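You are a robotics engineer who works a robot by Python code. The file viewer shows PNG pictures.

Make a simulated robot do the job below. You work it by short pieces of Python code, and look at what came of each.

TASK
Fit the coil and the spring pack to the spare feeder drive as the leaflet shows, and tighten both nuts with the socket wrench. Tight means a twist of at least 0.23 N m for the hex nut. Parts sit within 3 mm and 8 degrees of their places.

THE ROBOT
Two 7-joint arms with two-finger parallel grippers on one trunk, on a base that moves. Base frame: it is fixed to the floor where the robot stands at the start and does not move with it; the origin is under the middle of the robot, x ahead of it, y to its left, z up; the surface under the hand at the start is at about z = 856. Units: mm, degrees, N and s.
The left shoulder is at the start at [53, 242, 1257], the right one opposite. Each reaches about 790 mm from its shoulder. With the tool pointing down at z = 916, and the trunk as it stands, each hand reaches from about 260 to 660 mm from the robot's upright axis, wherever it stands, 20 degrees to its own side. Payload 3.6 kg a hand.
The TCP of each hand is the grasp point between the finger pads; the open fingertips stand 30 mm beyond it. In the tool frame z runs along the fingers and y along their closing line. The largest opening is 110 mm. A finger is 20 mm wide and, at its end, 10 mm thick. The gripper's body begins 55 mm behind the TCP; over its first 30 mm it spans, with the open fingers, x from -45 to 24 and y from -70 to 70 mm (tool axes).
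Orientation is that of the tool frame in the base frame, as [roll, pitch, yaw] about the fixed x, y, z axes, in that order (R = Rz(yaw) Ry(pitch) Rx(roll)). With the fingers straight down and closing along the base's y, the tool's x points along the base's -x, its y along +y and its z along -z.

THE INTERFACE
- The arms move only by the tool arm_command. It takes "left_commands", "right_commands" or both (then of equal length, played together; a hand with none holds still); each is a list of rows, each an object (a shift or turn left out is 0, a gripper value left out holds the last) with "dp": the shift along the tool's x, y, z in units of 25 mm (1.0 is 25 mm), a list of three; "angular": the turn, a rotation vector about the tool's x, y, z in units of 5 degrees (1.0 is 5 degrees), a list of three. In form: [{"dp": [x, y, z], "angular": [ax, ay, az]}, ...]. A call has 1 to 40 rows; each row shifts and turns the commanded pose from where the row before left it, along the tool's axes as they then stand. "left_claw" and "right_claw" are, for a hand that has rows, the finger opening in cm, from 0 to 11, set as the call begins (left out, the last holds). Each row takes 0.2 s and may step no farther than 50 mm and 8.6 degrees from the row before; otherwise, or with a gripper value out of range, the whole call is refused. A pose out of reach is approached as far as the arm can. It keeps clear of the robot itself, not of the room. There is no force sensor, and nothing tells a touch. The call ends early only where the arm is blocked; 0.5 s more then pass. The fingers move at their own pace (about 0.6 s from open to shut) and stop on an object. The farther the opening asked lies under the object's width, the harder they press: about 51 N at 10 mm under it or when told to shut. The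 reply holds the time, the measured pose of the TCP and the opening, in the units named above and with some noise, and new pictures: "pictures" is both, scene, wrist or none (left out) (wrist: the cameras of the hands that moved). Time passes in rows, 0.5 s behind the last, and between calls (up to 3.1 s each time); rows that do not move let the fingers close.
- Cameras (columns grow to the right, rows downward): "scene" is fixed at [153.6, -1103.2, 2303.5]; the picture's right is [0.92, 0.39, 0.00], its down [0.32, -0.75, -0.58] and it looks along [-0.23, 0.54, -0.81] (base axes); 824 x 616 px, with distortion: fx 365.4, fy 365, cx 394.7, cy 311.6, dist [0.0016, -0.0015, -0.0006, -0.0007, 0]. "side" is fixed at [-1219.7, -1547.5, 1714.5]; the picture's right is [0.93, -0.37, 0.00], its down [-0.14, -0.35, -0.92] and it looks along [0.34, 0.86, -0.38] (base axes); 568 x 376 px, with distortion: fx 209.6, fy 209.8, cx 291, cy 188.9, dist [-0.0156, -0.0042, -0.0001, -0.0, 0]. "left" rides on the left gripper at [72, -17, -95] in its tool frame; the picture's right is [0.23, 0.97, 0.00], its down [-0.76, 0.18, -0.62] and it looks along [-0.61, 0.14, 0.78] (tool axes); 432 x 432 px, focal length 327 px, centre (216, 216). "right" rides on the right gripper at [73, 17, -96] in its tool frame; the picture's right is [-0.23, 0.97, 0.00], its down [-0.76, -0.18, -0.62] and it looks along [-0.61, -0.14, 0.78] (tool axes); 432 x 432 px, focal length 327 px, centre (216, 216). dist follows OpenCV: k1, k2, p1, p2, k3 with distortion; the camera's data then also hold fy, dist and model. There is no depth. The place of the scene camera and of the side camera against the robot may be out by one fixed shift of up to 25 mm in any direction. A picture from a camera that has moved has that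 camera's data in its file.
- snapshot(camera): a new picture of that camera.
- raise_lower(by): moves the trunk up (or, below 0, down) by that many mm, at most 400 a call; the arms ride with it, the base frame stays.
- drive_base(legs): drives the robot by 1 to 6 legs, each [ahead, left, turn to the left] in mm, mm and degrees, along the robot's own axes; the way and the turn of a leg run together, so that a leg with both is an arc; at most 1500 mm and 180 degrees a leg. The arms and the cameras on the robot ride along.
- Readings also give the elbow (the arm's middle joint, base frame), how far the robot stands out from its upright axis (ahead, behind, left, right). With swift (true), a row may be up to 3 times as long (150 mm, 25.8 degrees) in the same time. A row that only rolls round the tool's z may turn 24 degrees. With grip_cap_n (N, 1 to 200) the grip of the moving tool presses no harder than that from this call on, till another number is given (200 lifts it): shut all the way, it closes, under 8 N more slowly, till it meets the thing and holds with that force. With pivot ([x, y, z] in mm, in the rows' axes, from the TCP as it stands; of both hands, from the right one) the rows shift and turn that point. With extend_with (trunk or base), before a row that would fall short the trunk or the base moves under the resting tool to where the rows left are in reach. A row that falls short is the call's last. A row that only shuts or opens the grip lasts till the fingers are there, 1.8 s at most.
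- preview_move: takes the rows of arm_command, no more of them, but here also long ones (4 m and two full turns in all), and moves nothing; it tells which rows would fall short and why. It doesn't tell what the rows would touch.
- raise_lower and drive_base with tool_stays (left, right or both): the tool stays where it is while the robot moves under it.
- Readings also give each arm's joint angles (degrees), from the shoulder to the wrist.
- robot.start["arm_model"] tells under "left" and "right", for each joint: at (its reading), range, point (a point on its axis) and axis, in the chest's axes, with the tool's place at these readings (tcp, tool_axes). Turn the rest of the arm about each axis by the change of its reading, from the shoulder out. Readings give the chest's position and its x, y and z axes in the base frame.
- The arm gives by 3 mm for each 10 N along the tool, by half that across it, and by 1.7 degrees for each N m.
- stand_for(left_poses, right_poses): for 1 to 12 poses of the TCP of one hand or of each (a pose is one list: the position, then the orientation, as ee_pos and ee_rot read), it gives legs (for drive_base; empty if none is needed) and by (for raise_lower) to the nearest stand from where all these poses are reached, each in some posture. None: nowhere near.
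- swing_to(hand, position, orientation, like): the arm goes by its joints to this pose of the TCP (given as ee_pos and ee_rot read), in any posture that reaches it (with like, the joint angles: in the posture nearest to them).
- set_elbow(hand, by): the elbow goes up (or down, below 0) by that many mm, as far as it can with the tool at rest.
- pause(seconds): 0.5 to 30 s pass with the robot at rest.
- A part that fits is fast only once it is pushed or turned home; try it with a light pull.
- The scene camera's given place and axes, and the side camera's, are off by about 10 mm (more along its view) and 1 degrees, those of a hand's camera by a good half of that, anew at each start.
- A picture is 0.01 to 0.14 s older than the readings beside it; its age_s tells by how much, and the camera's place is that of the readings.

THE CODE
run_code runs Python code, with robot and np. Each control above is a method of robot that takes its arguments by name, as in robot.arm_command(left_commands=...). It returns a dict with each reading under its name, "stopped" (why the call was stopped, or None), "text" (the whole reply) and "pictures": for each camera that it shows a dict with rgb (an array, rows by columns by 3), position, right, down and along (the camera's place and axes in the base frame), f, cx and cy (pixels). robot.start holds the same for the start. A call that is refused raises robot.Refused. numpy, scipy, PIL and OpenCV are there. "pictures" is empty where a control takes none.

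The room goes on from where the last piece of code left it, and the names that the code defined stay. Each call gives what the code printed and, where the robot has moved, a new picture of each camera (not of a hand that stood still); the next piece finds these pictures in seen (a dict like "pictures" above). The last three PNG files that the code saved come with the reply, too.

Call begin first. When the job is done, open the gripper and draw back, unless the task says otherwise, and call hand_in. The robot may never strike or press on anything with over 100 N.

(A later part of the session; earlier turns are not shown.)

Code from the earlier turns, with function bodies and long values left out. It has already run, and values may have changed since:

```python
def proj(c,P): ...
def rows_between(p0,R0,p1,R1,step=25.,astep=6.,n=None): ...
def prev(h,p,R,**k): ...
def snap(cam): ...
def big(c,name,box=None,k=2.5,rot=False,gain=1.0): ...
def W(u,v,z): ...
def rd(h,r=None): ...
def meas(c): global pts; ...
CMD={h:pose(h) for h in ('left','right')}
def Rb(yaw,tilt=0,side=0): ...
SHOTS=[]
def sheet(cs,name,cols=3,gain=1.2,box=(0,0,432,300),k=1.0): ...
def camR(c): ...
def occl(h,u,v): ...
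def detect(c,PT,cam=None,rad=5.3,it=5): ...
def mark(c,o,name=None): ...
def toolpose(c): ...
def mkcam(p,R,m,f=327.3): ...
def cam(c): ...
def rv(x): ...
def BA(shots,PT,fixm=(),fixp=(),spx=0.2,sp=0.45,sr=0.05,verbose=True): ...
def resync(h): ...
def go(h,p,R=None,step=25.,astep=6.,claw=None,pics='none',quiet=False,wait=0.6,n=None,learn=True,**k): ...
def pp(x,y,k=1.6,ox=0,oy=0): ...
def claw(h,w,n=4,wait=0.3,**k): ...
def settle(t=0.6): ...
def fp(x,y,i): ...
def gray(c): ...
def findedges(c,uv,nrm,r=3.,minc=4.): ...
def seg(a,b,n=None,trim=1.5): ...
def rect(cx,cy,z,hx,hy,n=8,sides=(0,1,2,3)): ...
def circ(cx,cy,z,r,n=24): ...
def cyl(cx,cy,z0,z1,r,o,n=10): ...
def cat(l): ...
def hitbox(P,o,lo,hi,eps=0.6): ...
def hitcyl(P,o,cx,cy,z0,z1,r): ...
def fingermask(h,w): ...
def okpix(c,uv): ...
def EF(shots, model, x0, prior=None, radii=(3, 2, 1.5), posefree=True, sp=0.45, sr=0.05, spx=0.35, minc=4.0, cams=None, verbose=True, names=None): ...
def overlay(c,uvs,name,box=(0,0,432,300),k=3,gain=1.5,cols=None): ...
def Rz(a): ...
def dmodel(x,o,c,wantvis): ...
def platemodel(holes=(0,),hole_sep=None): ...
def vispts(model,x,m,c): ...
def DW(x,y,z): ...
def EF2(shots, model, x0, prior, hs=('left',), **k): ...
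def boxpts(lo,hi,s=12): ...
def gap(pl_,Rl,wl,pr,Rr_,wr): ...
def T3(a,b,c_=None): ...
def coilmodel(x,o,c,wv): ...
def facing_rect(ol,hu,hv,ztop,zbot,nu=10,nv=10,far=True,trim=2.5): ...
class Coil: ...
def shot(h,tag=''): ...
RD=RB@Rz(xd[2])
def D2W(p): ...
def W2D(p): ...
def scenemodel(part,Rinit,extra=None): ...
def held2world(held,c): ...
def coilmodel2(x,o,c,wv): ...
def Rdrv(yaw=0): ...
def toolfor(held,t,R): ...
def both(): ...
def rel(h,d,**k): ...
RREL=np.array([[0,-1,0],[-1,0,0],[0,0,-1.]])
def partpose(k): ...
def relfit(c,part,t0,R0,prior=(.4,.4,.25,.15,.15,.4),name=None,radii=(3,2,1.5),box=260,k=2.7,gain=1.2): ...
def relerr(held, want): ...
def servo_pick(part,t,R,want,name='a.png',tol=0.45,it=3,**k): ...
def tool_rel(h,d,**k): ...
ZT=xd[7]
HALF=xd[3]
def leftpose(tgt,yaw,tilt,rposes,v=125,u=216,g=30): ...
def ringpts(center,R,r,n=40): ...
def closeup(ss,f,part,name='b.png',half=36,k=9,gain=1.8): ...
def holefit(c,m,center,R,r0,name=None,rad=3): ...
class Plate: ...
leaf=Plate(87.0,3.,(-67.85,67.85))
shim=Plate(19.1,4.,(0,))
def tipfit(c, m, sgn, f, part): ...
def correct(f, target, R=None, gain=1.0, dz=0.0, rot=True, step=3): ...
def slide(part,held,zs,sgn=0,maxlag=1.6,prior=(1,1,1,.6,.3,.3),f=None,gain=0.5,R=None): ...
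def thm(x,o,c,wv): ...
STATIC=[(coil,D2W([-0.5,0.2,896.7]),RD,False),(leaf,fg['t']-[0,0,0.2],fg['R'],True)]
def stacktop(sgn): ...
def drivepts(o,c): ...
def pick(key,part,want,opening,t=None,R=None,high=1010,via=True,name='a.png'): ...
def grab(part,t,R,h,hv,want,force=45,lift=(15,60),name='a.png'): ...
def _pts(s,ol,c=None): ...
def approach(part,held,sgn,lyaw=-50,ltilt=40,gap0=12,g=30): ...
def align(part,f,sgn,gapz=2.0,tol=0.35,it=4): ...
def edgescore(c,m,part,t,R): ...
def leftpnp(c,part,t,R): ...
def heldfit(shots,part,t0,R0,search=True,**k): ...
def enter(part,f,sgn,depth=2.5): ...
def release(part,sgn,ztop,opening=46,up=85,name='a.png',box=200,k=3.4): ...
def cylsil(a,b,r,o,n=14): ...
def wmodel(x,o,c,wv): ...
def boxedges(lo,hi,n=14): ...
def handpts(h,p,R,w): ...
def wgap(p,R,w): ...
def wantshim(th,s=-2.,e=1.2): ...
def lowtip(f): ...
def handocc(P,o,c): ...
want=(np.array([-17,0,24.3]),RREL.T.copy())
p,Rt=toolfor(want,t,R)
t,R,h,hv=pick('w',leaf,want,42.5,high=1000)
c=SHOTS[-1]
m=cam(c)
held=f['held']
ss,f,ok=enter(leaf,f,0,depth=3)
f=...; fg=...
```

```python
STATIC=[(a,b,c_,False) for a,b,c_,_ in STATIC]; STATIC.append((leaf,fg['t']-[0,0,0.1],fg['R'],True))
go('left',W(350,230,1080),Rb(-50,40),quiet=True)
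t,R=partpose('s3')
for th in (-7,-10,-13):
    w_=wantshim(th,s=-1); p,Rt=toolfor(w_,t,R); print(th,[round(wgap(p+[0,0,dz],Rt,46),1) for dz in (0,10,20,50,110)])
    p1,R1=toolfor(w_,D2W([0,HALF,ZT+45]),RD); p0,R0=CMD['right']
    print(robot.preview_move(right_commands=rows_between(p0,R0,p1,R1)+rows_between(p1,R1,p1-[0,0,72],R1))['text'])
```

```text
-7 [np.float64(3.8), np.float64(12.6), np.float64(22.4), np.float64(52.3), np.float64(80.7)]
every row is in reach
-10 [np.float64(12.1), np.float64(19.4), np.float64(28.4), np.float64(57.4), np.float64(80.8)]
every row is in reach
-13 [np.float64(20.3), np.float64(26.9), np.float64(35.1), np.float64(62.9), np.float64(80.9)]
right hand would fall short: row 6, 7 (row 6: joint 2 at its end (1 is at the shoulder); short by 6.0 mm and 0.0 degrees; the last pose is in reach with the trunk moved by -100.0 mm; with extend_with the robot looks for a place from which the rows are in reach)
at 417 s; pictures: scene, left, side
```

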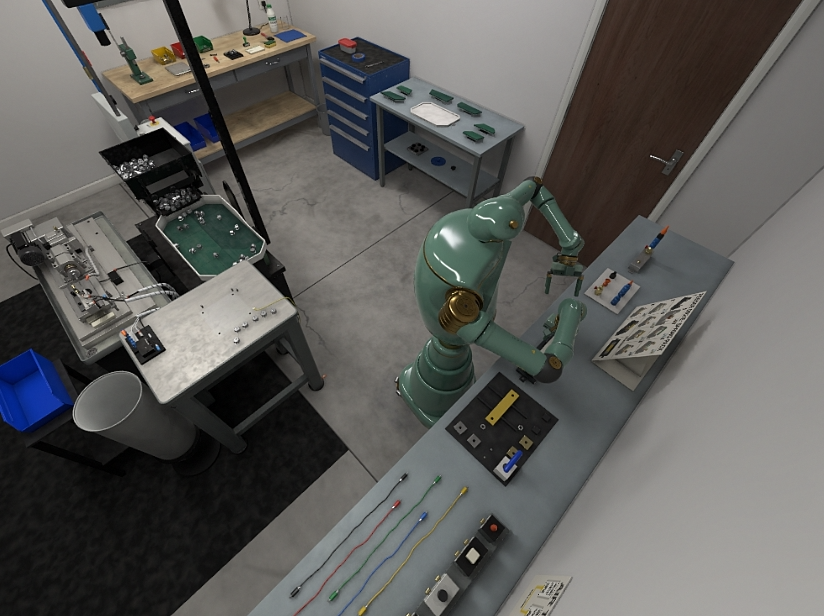

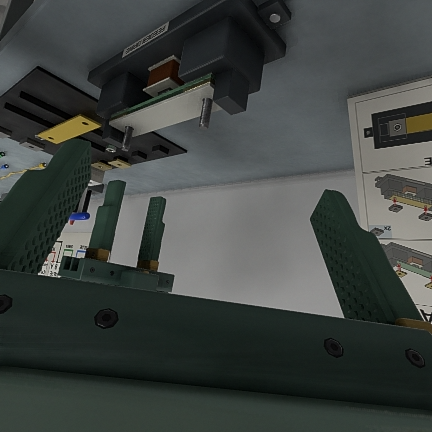

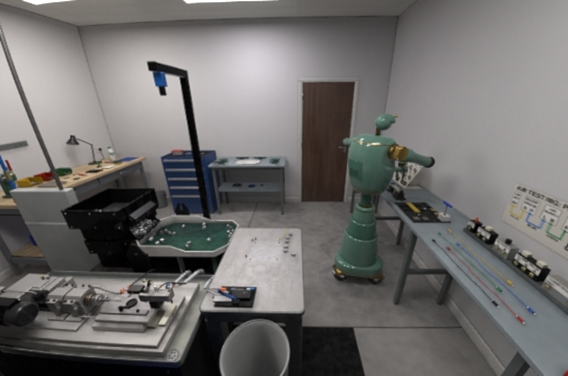

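```python
want=wantshim(-10,s=-0.5,e=1.4)
t,R,h,hv=pick('s3',shim,want,46,high=1030,name=None)
held=grab(shim,t,R,h,hv,want,name=None)
ss,f=approach(shim,held,1,lyaw=-50,ltilt=42)
ss,f=align(shim,f,1,tol=0.5,it=3,gapz=2.5)
```

```text
right B [ 618.17 -315.11 1028.7 ] err [-1.34 -0.74 -1.3 ] rerr [-0.1  -0.   -0.17] w 45.8 q [73, 60, -92, 103, 104, -102, 10]
right B [ 618.64 -314.69  914.5 ] err [-0.87 -0.32 -1.38] rerr [-0.1  -0.   -0.17] w 45.8 q [60, 52, -92, 88, 90, -86, 1]
  in tool [-2.42  0.99 43.26] need [ 0.57  1.04 -0.54] [ 0.08 -0.07 -0.12] n 68
  in tool [-2.59 -0.1  44.09] need [ 0.41 -0.05  0.29] [ 0.08 -0.07 -0.2 ] n 68
  down [-0.87 -0.59 25.62] need(bench) [ 0.55  1.08 -1.73] [ 0.08 -0.09 -0.12]
  down [-0.42 -0.35 24.23] need(bench) [ 0.33  0.9  -0.28] [ 0.03 -0.04 -0.18]
right width 37.3 None
  shut [-0.55  0.13 24.19] (array([-1.04,  0.14,  0.09]), array([ 0.03, -0.09,  0.27]))
right B [ 619.75 -317.81  971.4 ] err [ 1.38 -2.6   2.01] rerr [-0.08  0.08  0.22] w 37.3 q [66, 57, -91, 97, 96, -94, 5]
  lifted [-0.61  0.16 24.36] (array([-0.94,  0.07,  0.26]), array([-0.2 , -0.5 ,  0.22]))
left [ 366.97  186.59 1064.06] (300, np.float64(35.31708424180833))
right B [ 458.09  106.78 1025.1 ] err [ 1.35  1.1  -0.22] rerr [-0.2  -0.14  0.07] w 37.3 q [75, -18, -95, 50, 113, -110, 37]
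   start [7.2, 2.0, 1.0] part [ -0.39  67.48 972.79] rot [-0.46  0.23  0.23] n [75, 162] dv [[-0.4, 0.8, -0.1], [-0.1, 0.2, -0.0]]
held [ 0.08  0.29 23.26]
   start [7.1, 0.5, 0.5] part [ -0.35  67.62 962.65] rot [-0.42  0.1   0.08] n [81, 139] dv [[-0.2, -0.4, 0.1], [-0.1, 0.2, 0.1]]
   off [-0.35 -0.26  3.4 ] held [ 0.05  0.28 23.23]
at 445 s; pictures: scene, right, left, side, a.png, b.png
```

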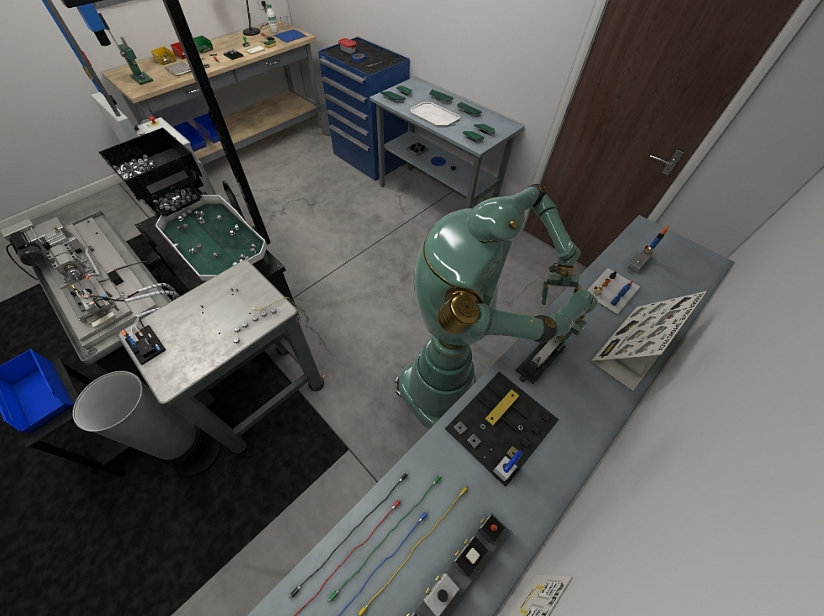

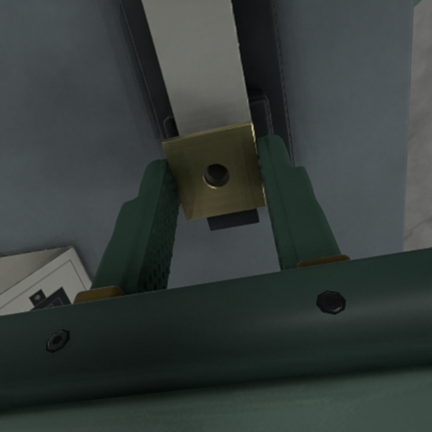

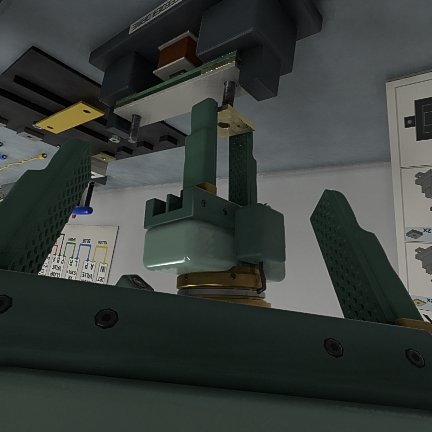

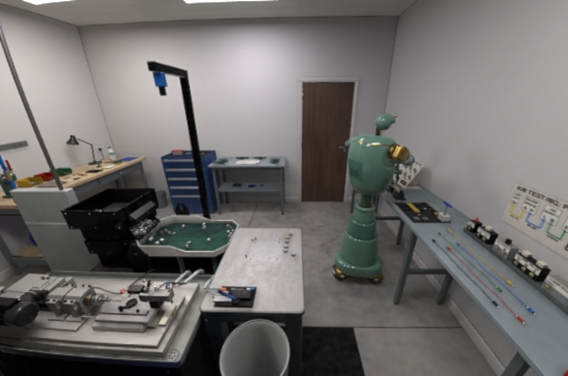

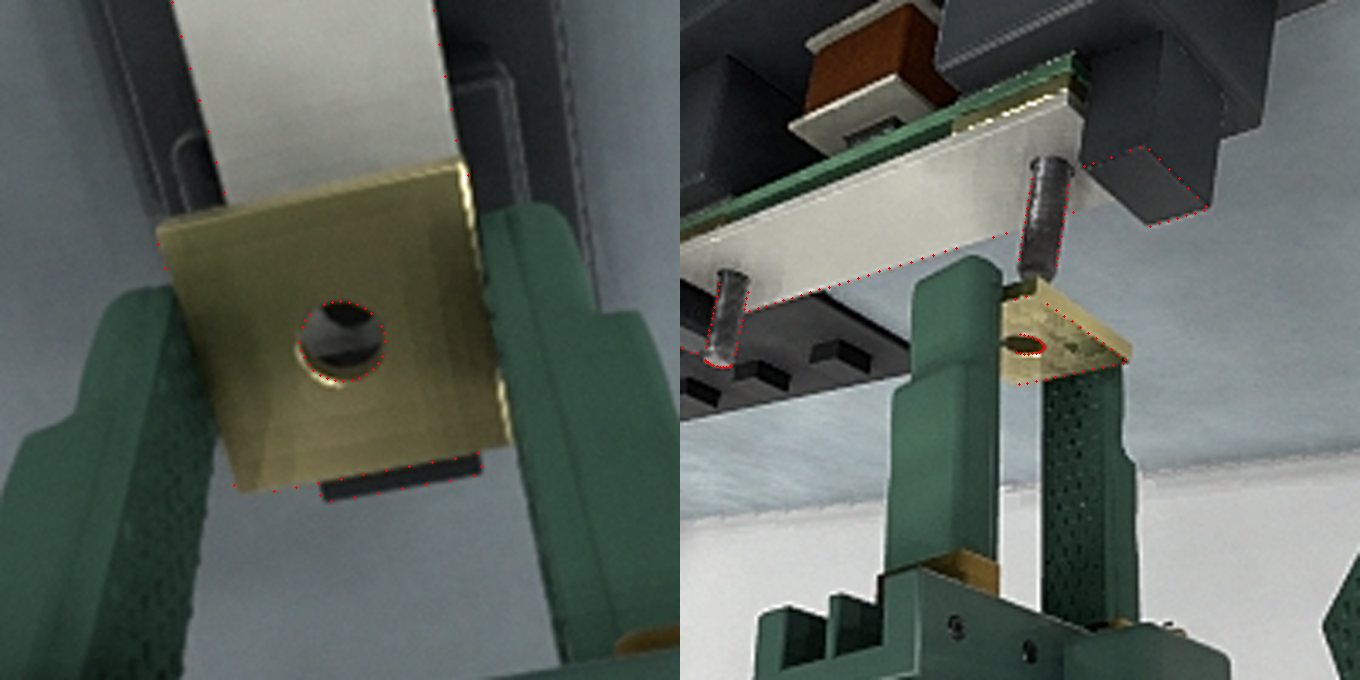

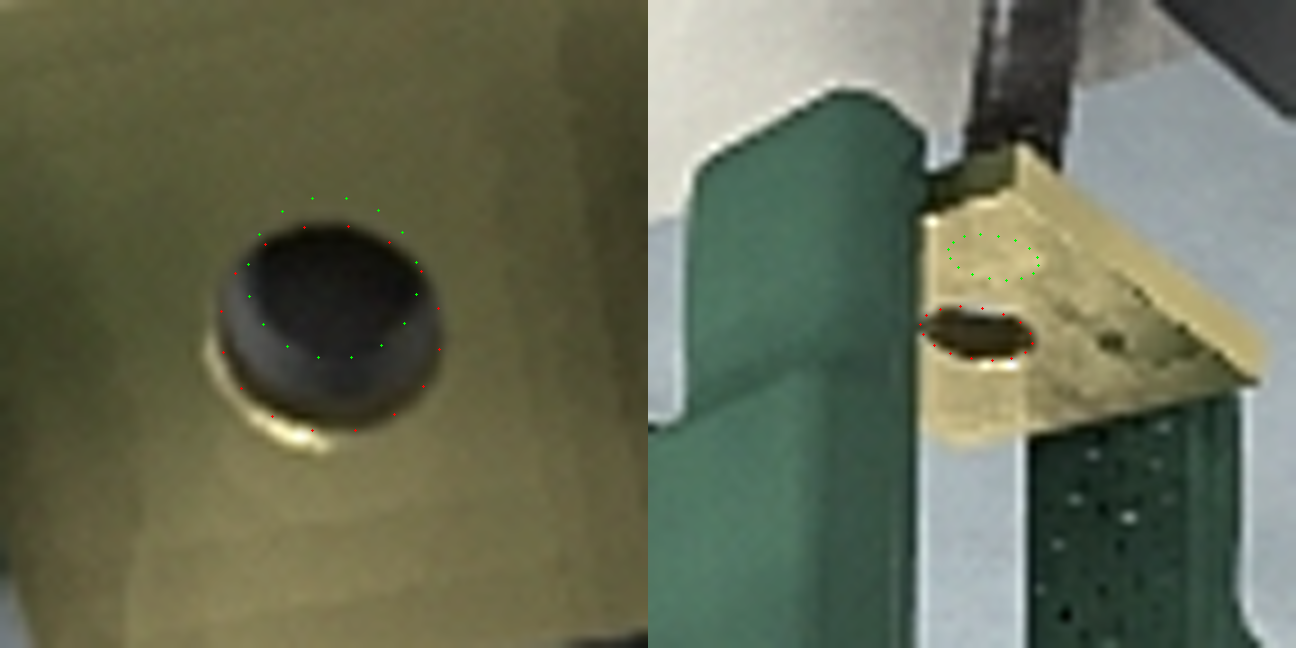

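```python
held=f['held']; lt=lowtip(f); print('fingertip below shim',lt)
ss,f,ok=enter(shim,f,1)
if ok:
    zrel=929.0-lt-0.6
    ss,f=slide(shim,held,[946,938,zrel],sgn=1,f=f)
    if W2D(f['t'])[2]<zrel+1.8: ss,fg=release(shim,1,929.1,opening=45,up=70)
```

```text
fingertip below shim -3.9616778468567873
   start [6.5, 1.0, 0.0] part [ -0.41  67.35 955.96] rot [-0.65  0.   -0.11] n [88, 133] dv [[-0.4, -0.4, 0.7], [-0.2, 0.2, 0.1]]
   entered [-0.41 -0.53 -3.3 ] held [-0.13  0.27 23.44] armlag -0.9
   start [5.8, 0.0, 0.5] part [  0.35  67.77 945.77] rot [-0.18 -0.06 -0.  ] n [73, 122] dv [[-0.3, -0.3, -0.1], [-0.2, -0.0, 0.1]]
   to 946 lag -0.23 held [ 0.11  0.28 23.36] armlag 0.9
   start [5.5, 0.5, 1.0] part [  0.15  67.86 938.64] rot [-0.27 -0.07  0.  ] n [77, 113] dv [[-0.3, -0.8, 0.2], [-0.1, 0.1, 0.1]]
   to 938 lag 0.64 held [-0.04  0.23 23.56] armlag 0.8
   start [5.3, 0.5, 1.0] part [  0.23  68.41 933.44] rot [-0.13  0.2   0.06] n [67, 114] dv [[0.1, -0.6, 0.3], [-0.1, -0.0, 0.0]]
   to 932.3616778468568 lag 1.07 held [-0.14  0.19 23.6 ] armlag 2.1
right width 45.3 None
part [  0.21  68.4  929.69] rot [ 0.23 -0.13 -0.27] n [89, 173] dv [[0.1, -0.4, -1.8], [-0.8, 0.1, 0.1]]
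at 457 s; pictures: scene, right, side, b.png, a.png
```

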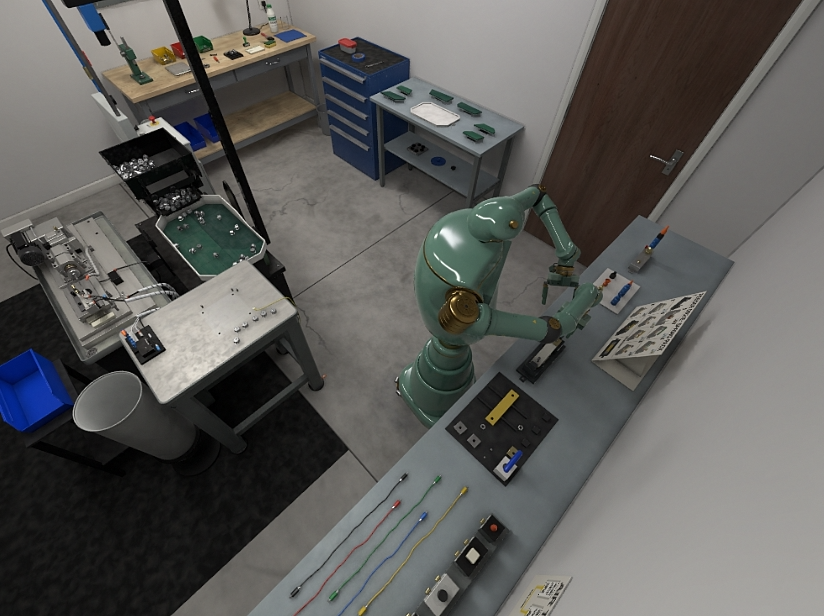

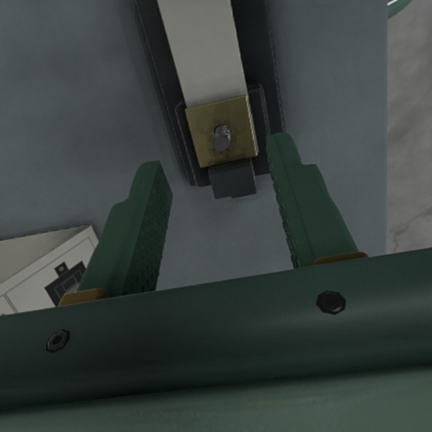

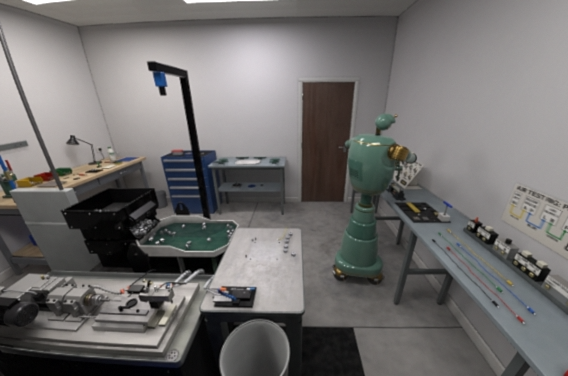

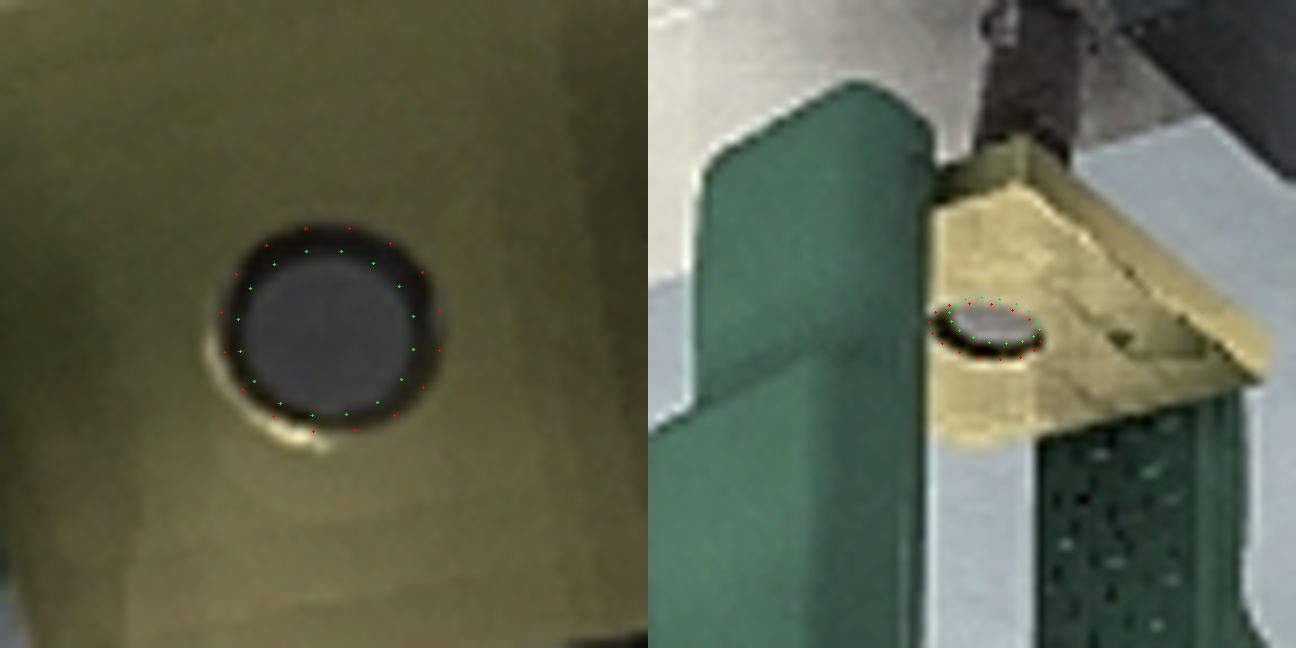

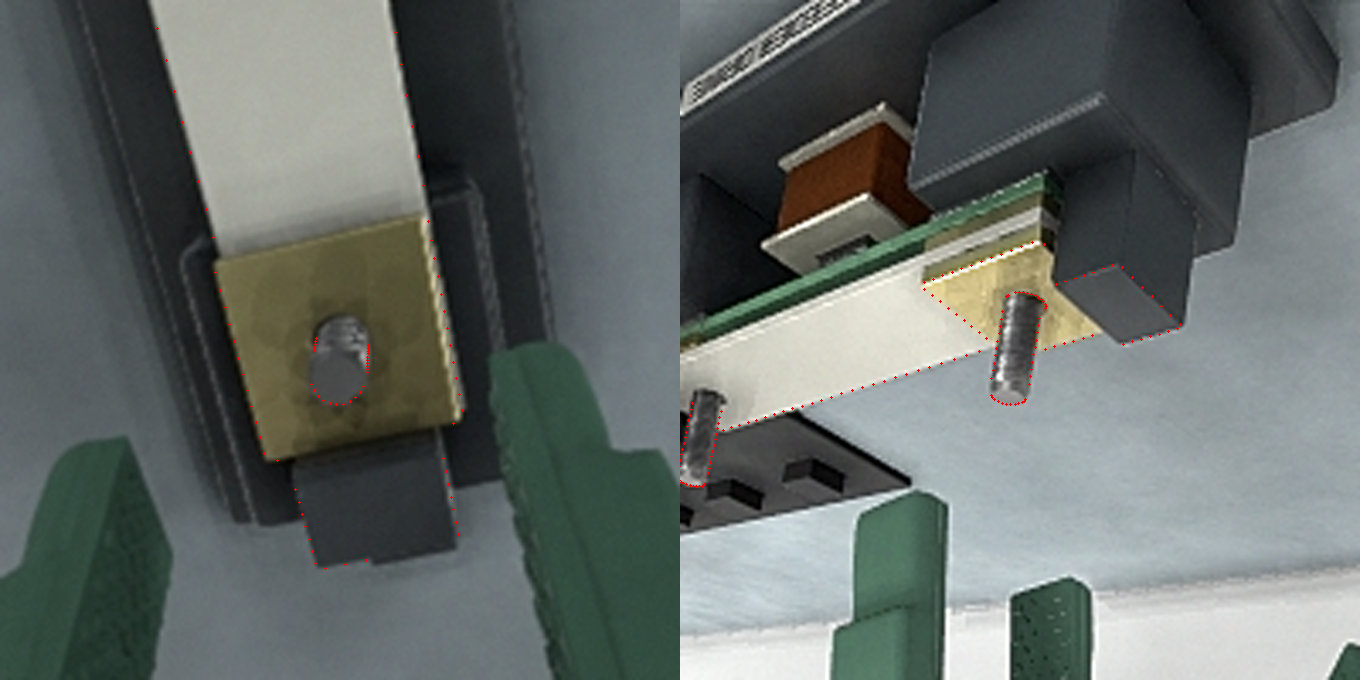

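```python
STATIC.append((shim,fg['t'],fg['R'],True))
want=wantshim(-26,s=-2,e=1.2); t,R=partpose('s4'); p,Rt=toolfor(want,t,R)
way=[p+W(0,60,130),p+W(0,25,60),p+W(0,0,20),p]
print([round(wgap(a+(b-a)*s_,Rt,46),1) for a,b in zip(way,way[1:]) for s_ in (0,.33,.66,1)])
go('right',W(520,-120,1030),Rb(90,-15),step=25,claw=4.6)
go('right',way[0],Rt,step=25)
go('right',way[1],step=15,quiet=True); go('right',way[2],step=10)
hv=(want[0]+Rt.T@np.array([0,0,-20.]),want[1])
h=servo_pick(shim,t,R,hv,name='a.png',box=260,k=3.5)
big(snap('scene'),'b.png',box=(470,380,590,500),k=6,gain=1.3)
```

```text
[np.float64(73.7), np.float64(62.0), np.float64(55.5), np.float64(55.2), np.float64(55.2), np.float64(49.8), np.float64(38.0), np.float64(28.9), np.float64(28.9), np.float64(25.9), np.float64(19.9), np.float64(13.8)]
right B [ 519.54 -118.85 1031.4 ] err [-0.46  1.15  1.4 ] rerr [-0.1   0.1   0.17] w 45.3 q [79, 26, -100, 99, 114, -112, 45]
right B [ 610.17 -313.94 1025.4 ] err [-0.56  0.17  1.73] rerr [-0.1  -0.18  0.09] w 45.3 q [78, 50, -101, 100, 110, -117, 26]
right B [ 610.34 -373.19  915.  ] err [-0.4   0.92  1.33] rerr [-0.08 -0.15  0.07] w 45.3 q [63, 52, -100, 88, 90, -98, 10]
  in tool [-7.79  0.26 43.54] need [0.36 0.14 1.58] [-0.15 -0.11 -0.06] n 80
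  in tool [-7.69 -0.17 42.07] need [ 0.44 -0.25  0.11] [-0.11 -0.1  -0.07] n 80
at 469 s; pictures: scene, right, side, a.png, b.png
```

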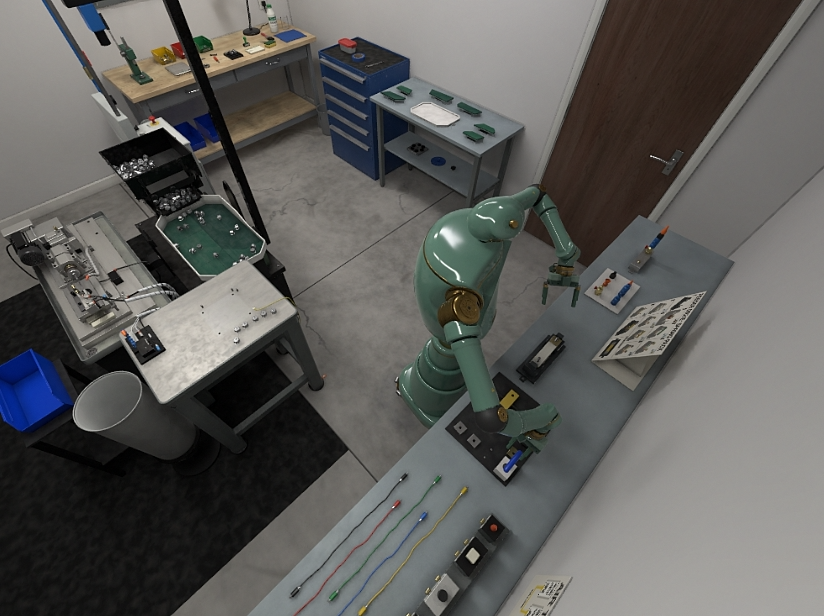

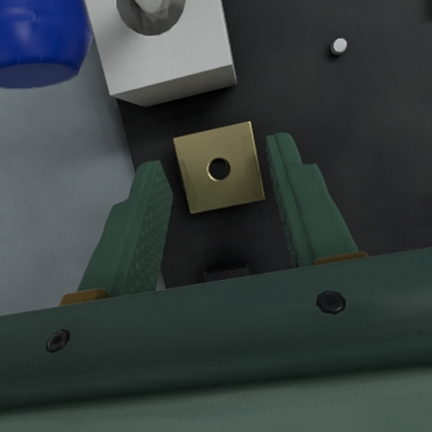

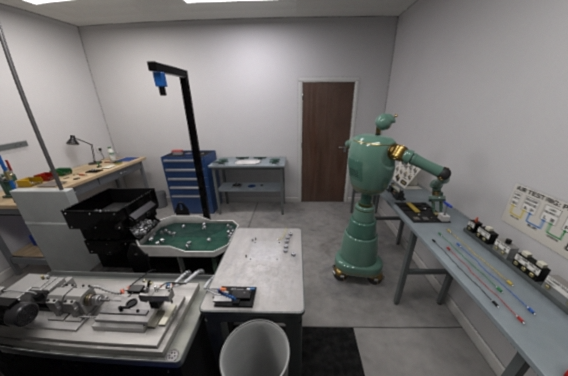

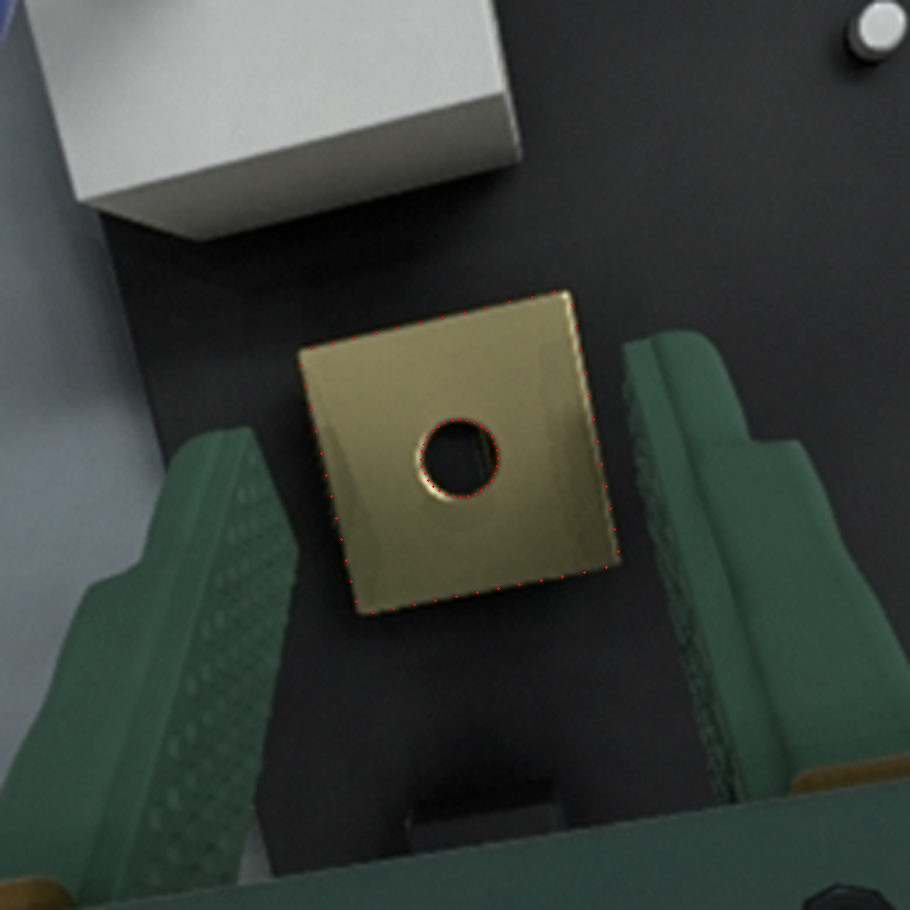

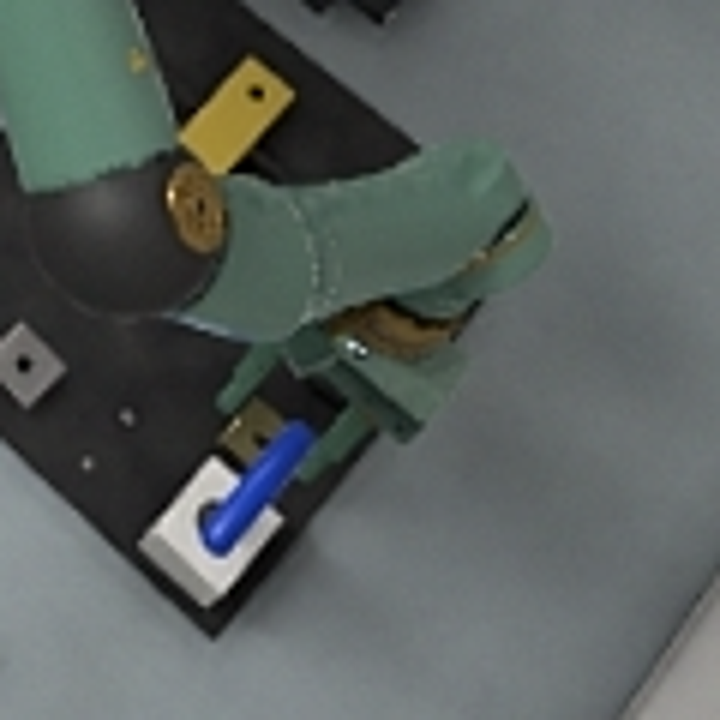

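```python
held=grab(shim,t,R,h,hv,want,name=None,lift=(12,25))
go('right',way[0],step=15)
ss,f=approach(shim,held,-1,lyaw=-50,ltilt=42)
ss,f=align(shim,f,-1,tol=0.5,it=3,gapz=2.5)
```

```text
down [ 1.48 -0.07 24.3 ] need(bench) [ 0.1  -0.86  0.08] [-0.06 -0.05 -0.12]
right width 37.2 None
  shut [ 1.24  0.17 23.35] (array([ 0.58,  0.15, -0.65]), array([-0.04, -0.08, -0.06]))
right B [ 611.94 -375.44  927.5 ] err [ 1.21 -0.09 -2.11] rerr [-0.07  0.11 -0.02] w 37.2 q [64, 53, -99, 90, 92, -100, 11]
  lifted [ 1.28  0.18 23.43] (array([ 0.88,  0.33, -0.58]), array([ 0.35, -0.73,  0.14]))
right B [ 611.58 -314.43 1023.  ] err [ 0.84 -0.32 -0.67] rerr [-0.07  0.11 -0.02] w 37.2 q [77, 51, -100, 99, 109, -118, 25]
left [ 342.9    75.77 1082.74] (340, np.float64(31.92555548100183))
right B [ 456.76  -21.87 1021.5 ] err [-1.2   0.36 -0.11] rerr [-0.17  0.07 -0.02] w 37.2 q [80, -2, -106, 76, 130, -121, 54]
   start [6.3, 0.5, 0.5] part [ -0.5  -67.43 973.12] rot [-0.37  0.17  0.03] n [80, 172] dv [[-0.7, -0.0, 0.0], [0.1, -0.3, -0.2]]
held [ 1.22  0.13 23.55]
   start [6.0, 0.0, 0.5] part [  0.64 -69.77 960.82] rot [-0.12 -0.21  0.48] n [78, 152] dv [[-0.3, 0.2, -0.2], [0.1, -0.3, -0.2]]
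   off [ 0.64 -1.89  1.57] held [ 1.32  0.17 23.42]
   start [5.9, 1.5, 0.5] part [ -0.43 -67.25 961.58] rot [ 0.13  0.06 -0.43] n [83, 153] dv [[-0.5, 0.1, 0.1], [-0.0, -0.3, -0.2]]
   off [-0.43  0.63  2.32] held [ 1.33  0.19 23.34]
   start [6.1, 1.0, 0.5] part [  0.39 -66.67 962.25] rot [-0.16 -0.28  0.64] n [80, 149] dv [[-0.3, -0.2, -0.2], [0.2, -0.3, -0.3]]
   off [0.39 1.21 3.  ] held [ 1.38  0.19 23.24]
at 491 s; pictures: scene, right, left, side, a.png, b.png
```

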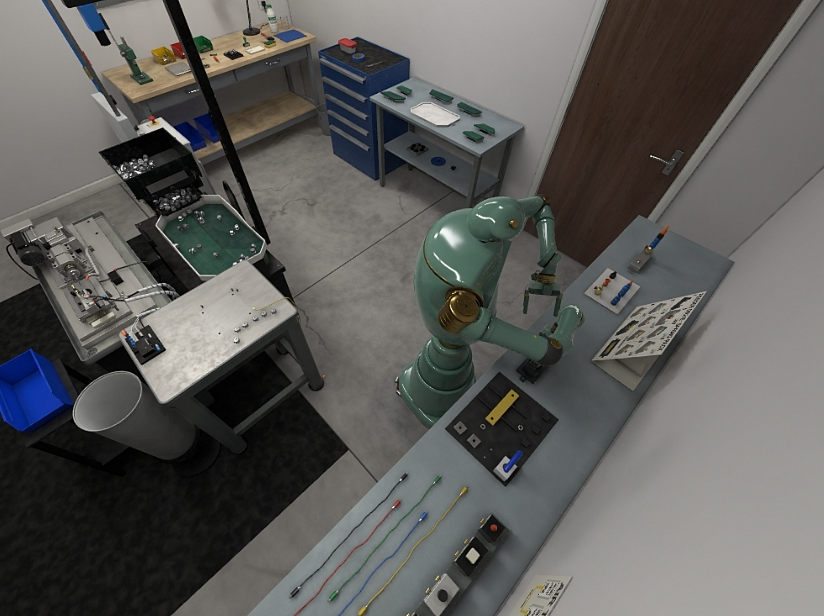

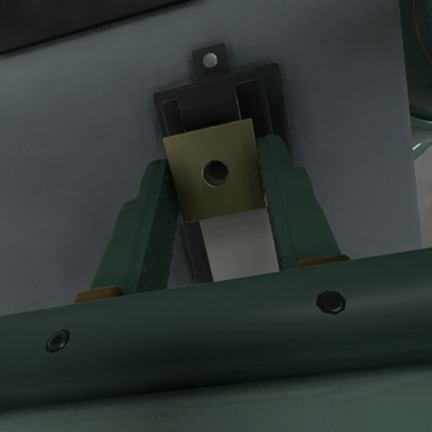

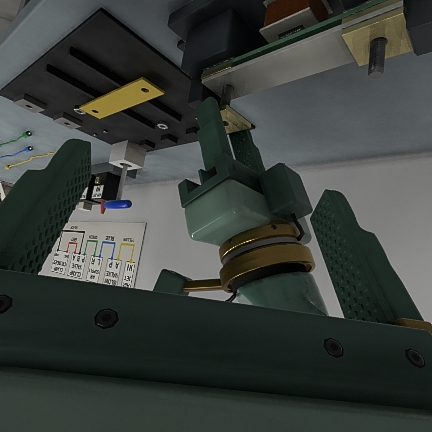

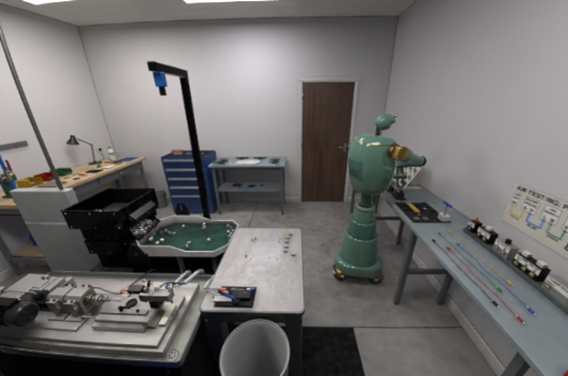

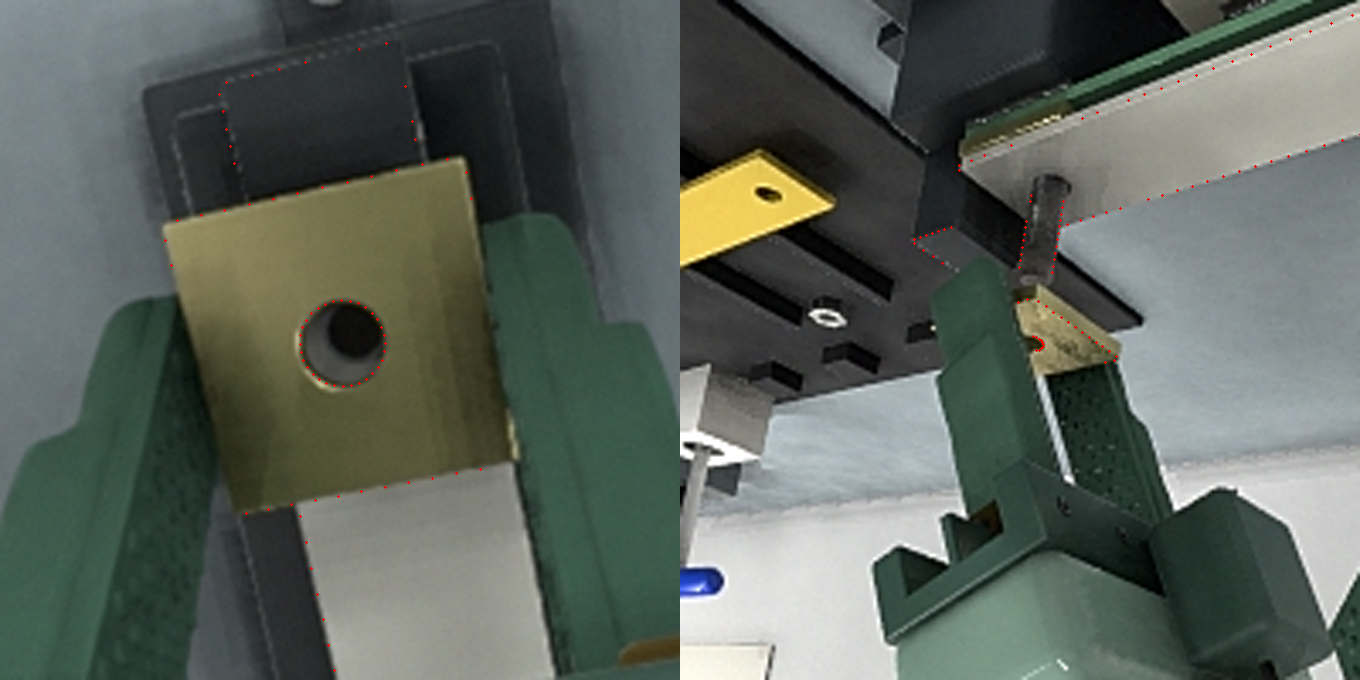

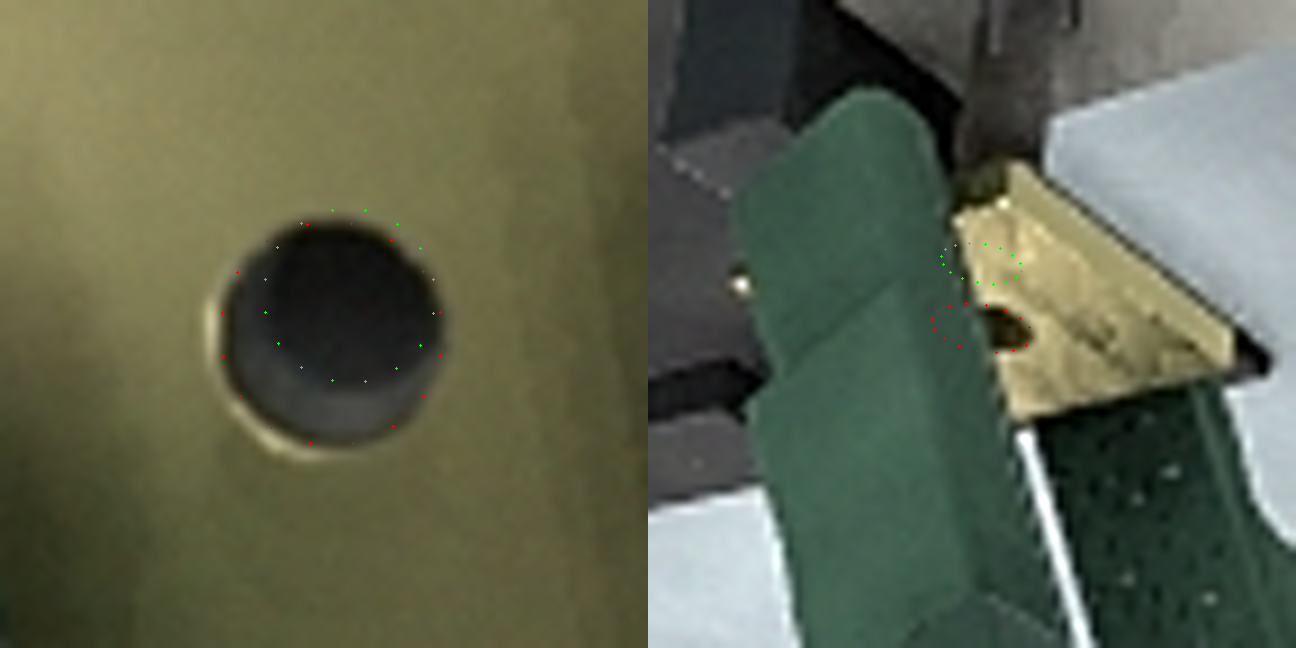

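```python
def align(part,f,sgn,gapz=2.0,tol=0.5,it=5,R=None):
    held=f['held']
    for i in range(it):
        q=W2D(f['t'])-[0,sgn*HALF,ZT+part.th]
        big_=q[2]>gapz+3
        correct(f,[0,sgn*HALF,ZT+part.th+gapz],gain=1.0 if big_ else 0.65,rot=big_,R=R)
        ss=both(); f=heldfit(ss,part,*held2world(held,ss[0]),prior=(1,1,1,.3,.3,.3),name=None)
        q=W2D(f['t'])-[0,sgn*HALF,ZT+part.th]; print('   off',q,'held',f['held'][0])
        if np.abs(q[:2]).max()<tol: break
    closeup(ss,f,part)
    return ss,f
ss,f=align(shim,f,-1,gapz=2.)
held=f['held']; lt=lowtip(f); print('fingertip below shim',lt)
if np.abs(W2D(f['t'])[:2]-[0,-HALF]).max()<0.6:
  ss,f,ok=enter(shim,f,-1)
  if ok:
    zrel=929.3-lt-0.8
    ss,f=slide(shim,held,[946,940,zrel],sgn=-1,f=f)
    if W2D(f['t'])[2]<zrel+1.8: ss,fg=release(shim,-1,929.3,opening=45,up=80)
```

```text
start [6.6, 0.5, 0.0] part [  0.51 -68.46 961.14] rot [-0.34 -0.33  0.52] n [77, 153] dv [[-0.5, -0.2, -0.2], [0.1, -0.3, -0.2]]
   off [ 0.51 -0.58  1.88] held [ 1.35  0.17 23.31]
   start [6.3, 0.5, 0.0] part [ -1.21 -67.98 960.76] rot [-0.31 -0.32  0.06] n [83, 147] dv [[-0.5, 0.1, -0.0], [0.1, -0.3, -0.2]]
   off [-1.21 -0.1   1.5 ] held [ 1.3   0.15 23.38]
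   start [6.9, 0.0, 1.0] part [ -0.28 -68.29 961.43] rot [-0.41 -0.17  0.02] n [81, 156] dv [[-0.5, -0.4, -0.1], [0.0, -0.2, -0.1]]
   off [-0.28 -0.41  2.17] held [ 1.25  0.15 23.49]
fingertip below shim -6.352362221703402
   start [6.0, 1.0, 0.5] part [  0.84 -68.44 956.19] rot [-0.41 -0.26  0.04] n [76, 157] dv [[0.0, -0.3, -0.2], [0.0, -0.3, -0.3]]
   entered [ 0.84 -0.56 -3.06] held [ 1.37  0.19 23.28] armlag -0.6
   start [4.9, 0.5, 1.5] part [ -0.83 -67.59 946.78] rot [-0.43 -0.39  0.12] n [62, 140] dv [[-0.1, -0.3, 0.2], [-0.0, -0.2, -0.3]]
   to 946 lag 0.78 held [ 1.5   0.2  23.46] armlag 0.2
   start [3.8, -1.5, -1.5] part [  0.99 -65.33 937.78] rot [-0.92 -0.35 -0.28] n [43, 139] dv [[-0.1, 0.8, -0.5], [-0.3, 0.1, 0.1]]
   to 940 lag -2.22 held [ 1.25  0.22 23.29] armlag -0.2
   start [4.0, 0.0, 1.0] part [  0.44 -68.29 936.6 ] rot [-0.47 -0.31 -0.  ] n [43, 130] dv [[0.3, -0.1, -1.6], [0.1, -0.3, -0.4]]
   to 934.8523622217034 lag 1.75 held [ 2.08  0.44 22.24] armlag -0.0
   BLOCKED?
right width 45.3 None
part [ -0.06 -67.63 929.6 ] rot [ 0.33 -0.02  0.21] n [94, 212] dv [[0.5, 0.1, -4.5], [-0.3, -1.2, -0.5]]
at 506 s; pictures: scene, right, side, b.png, a.png
```

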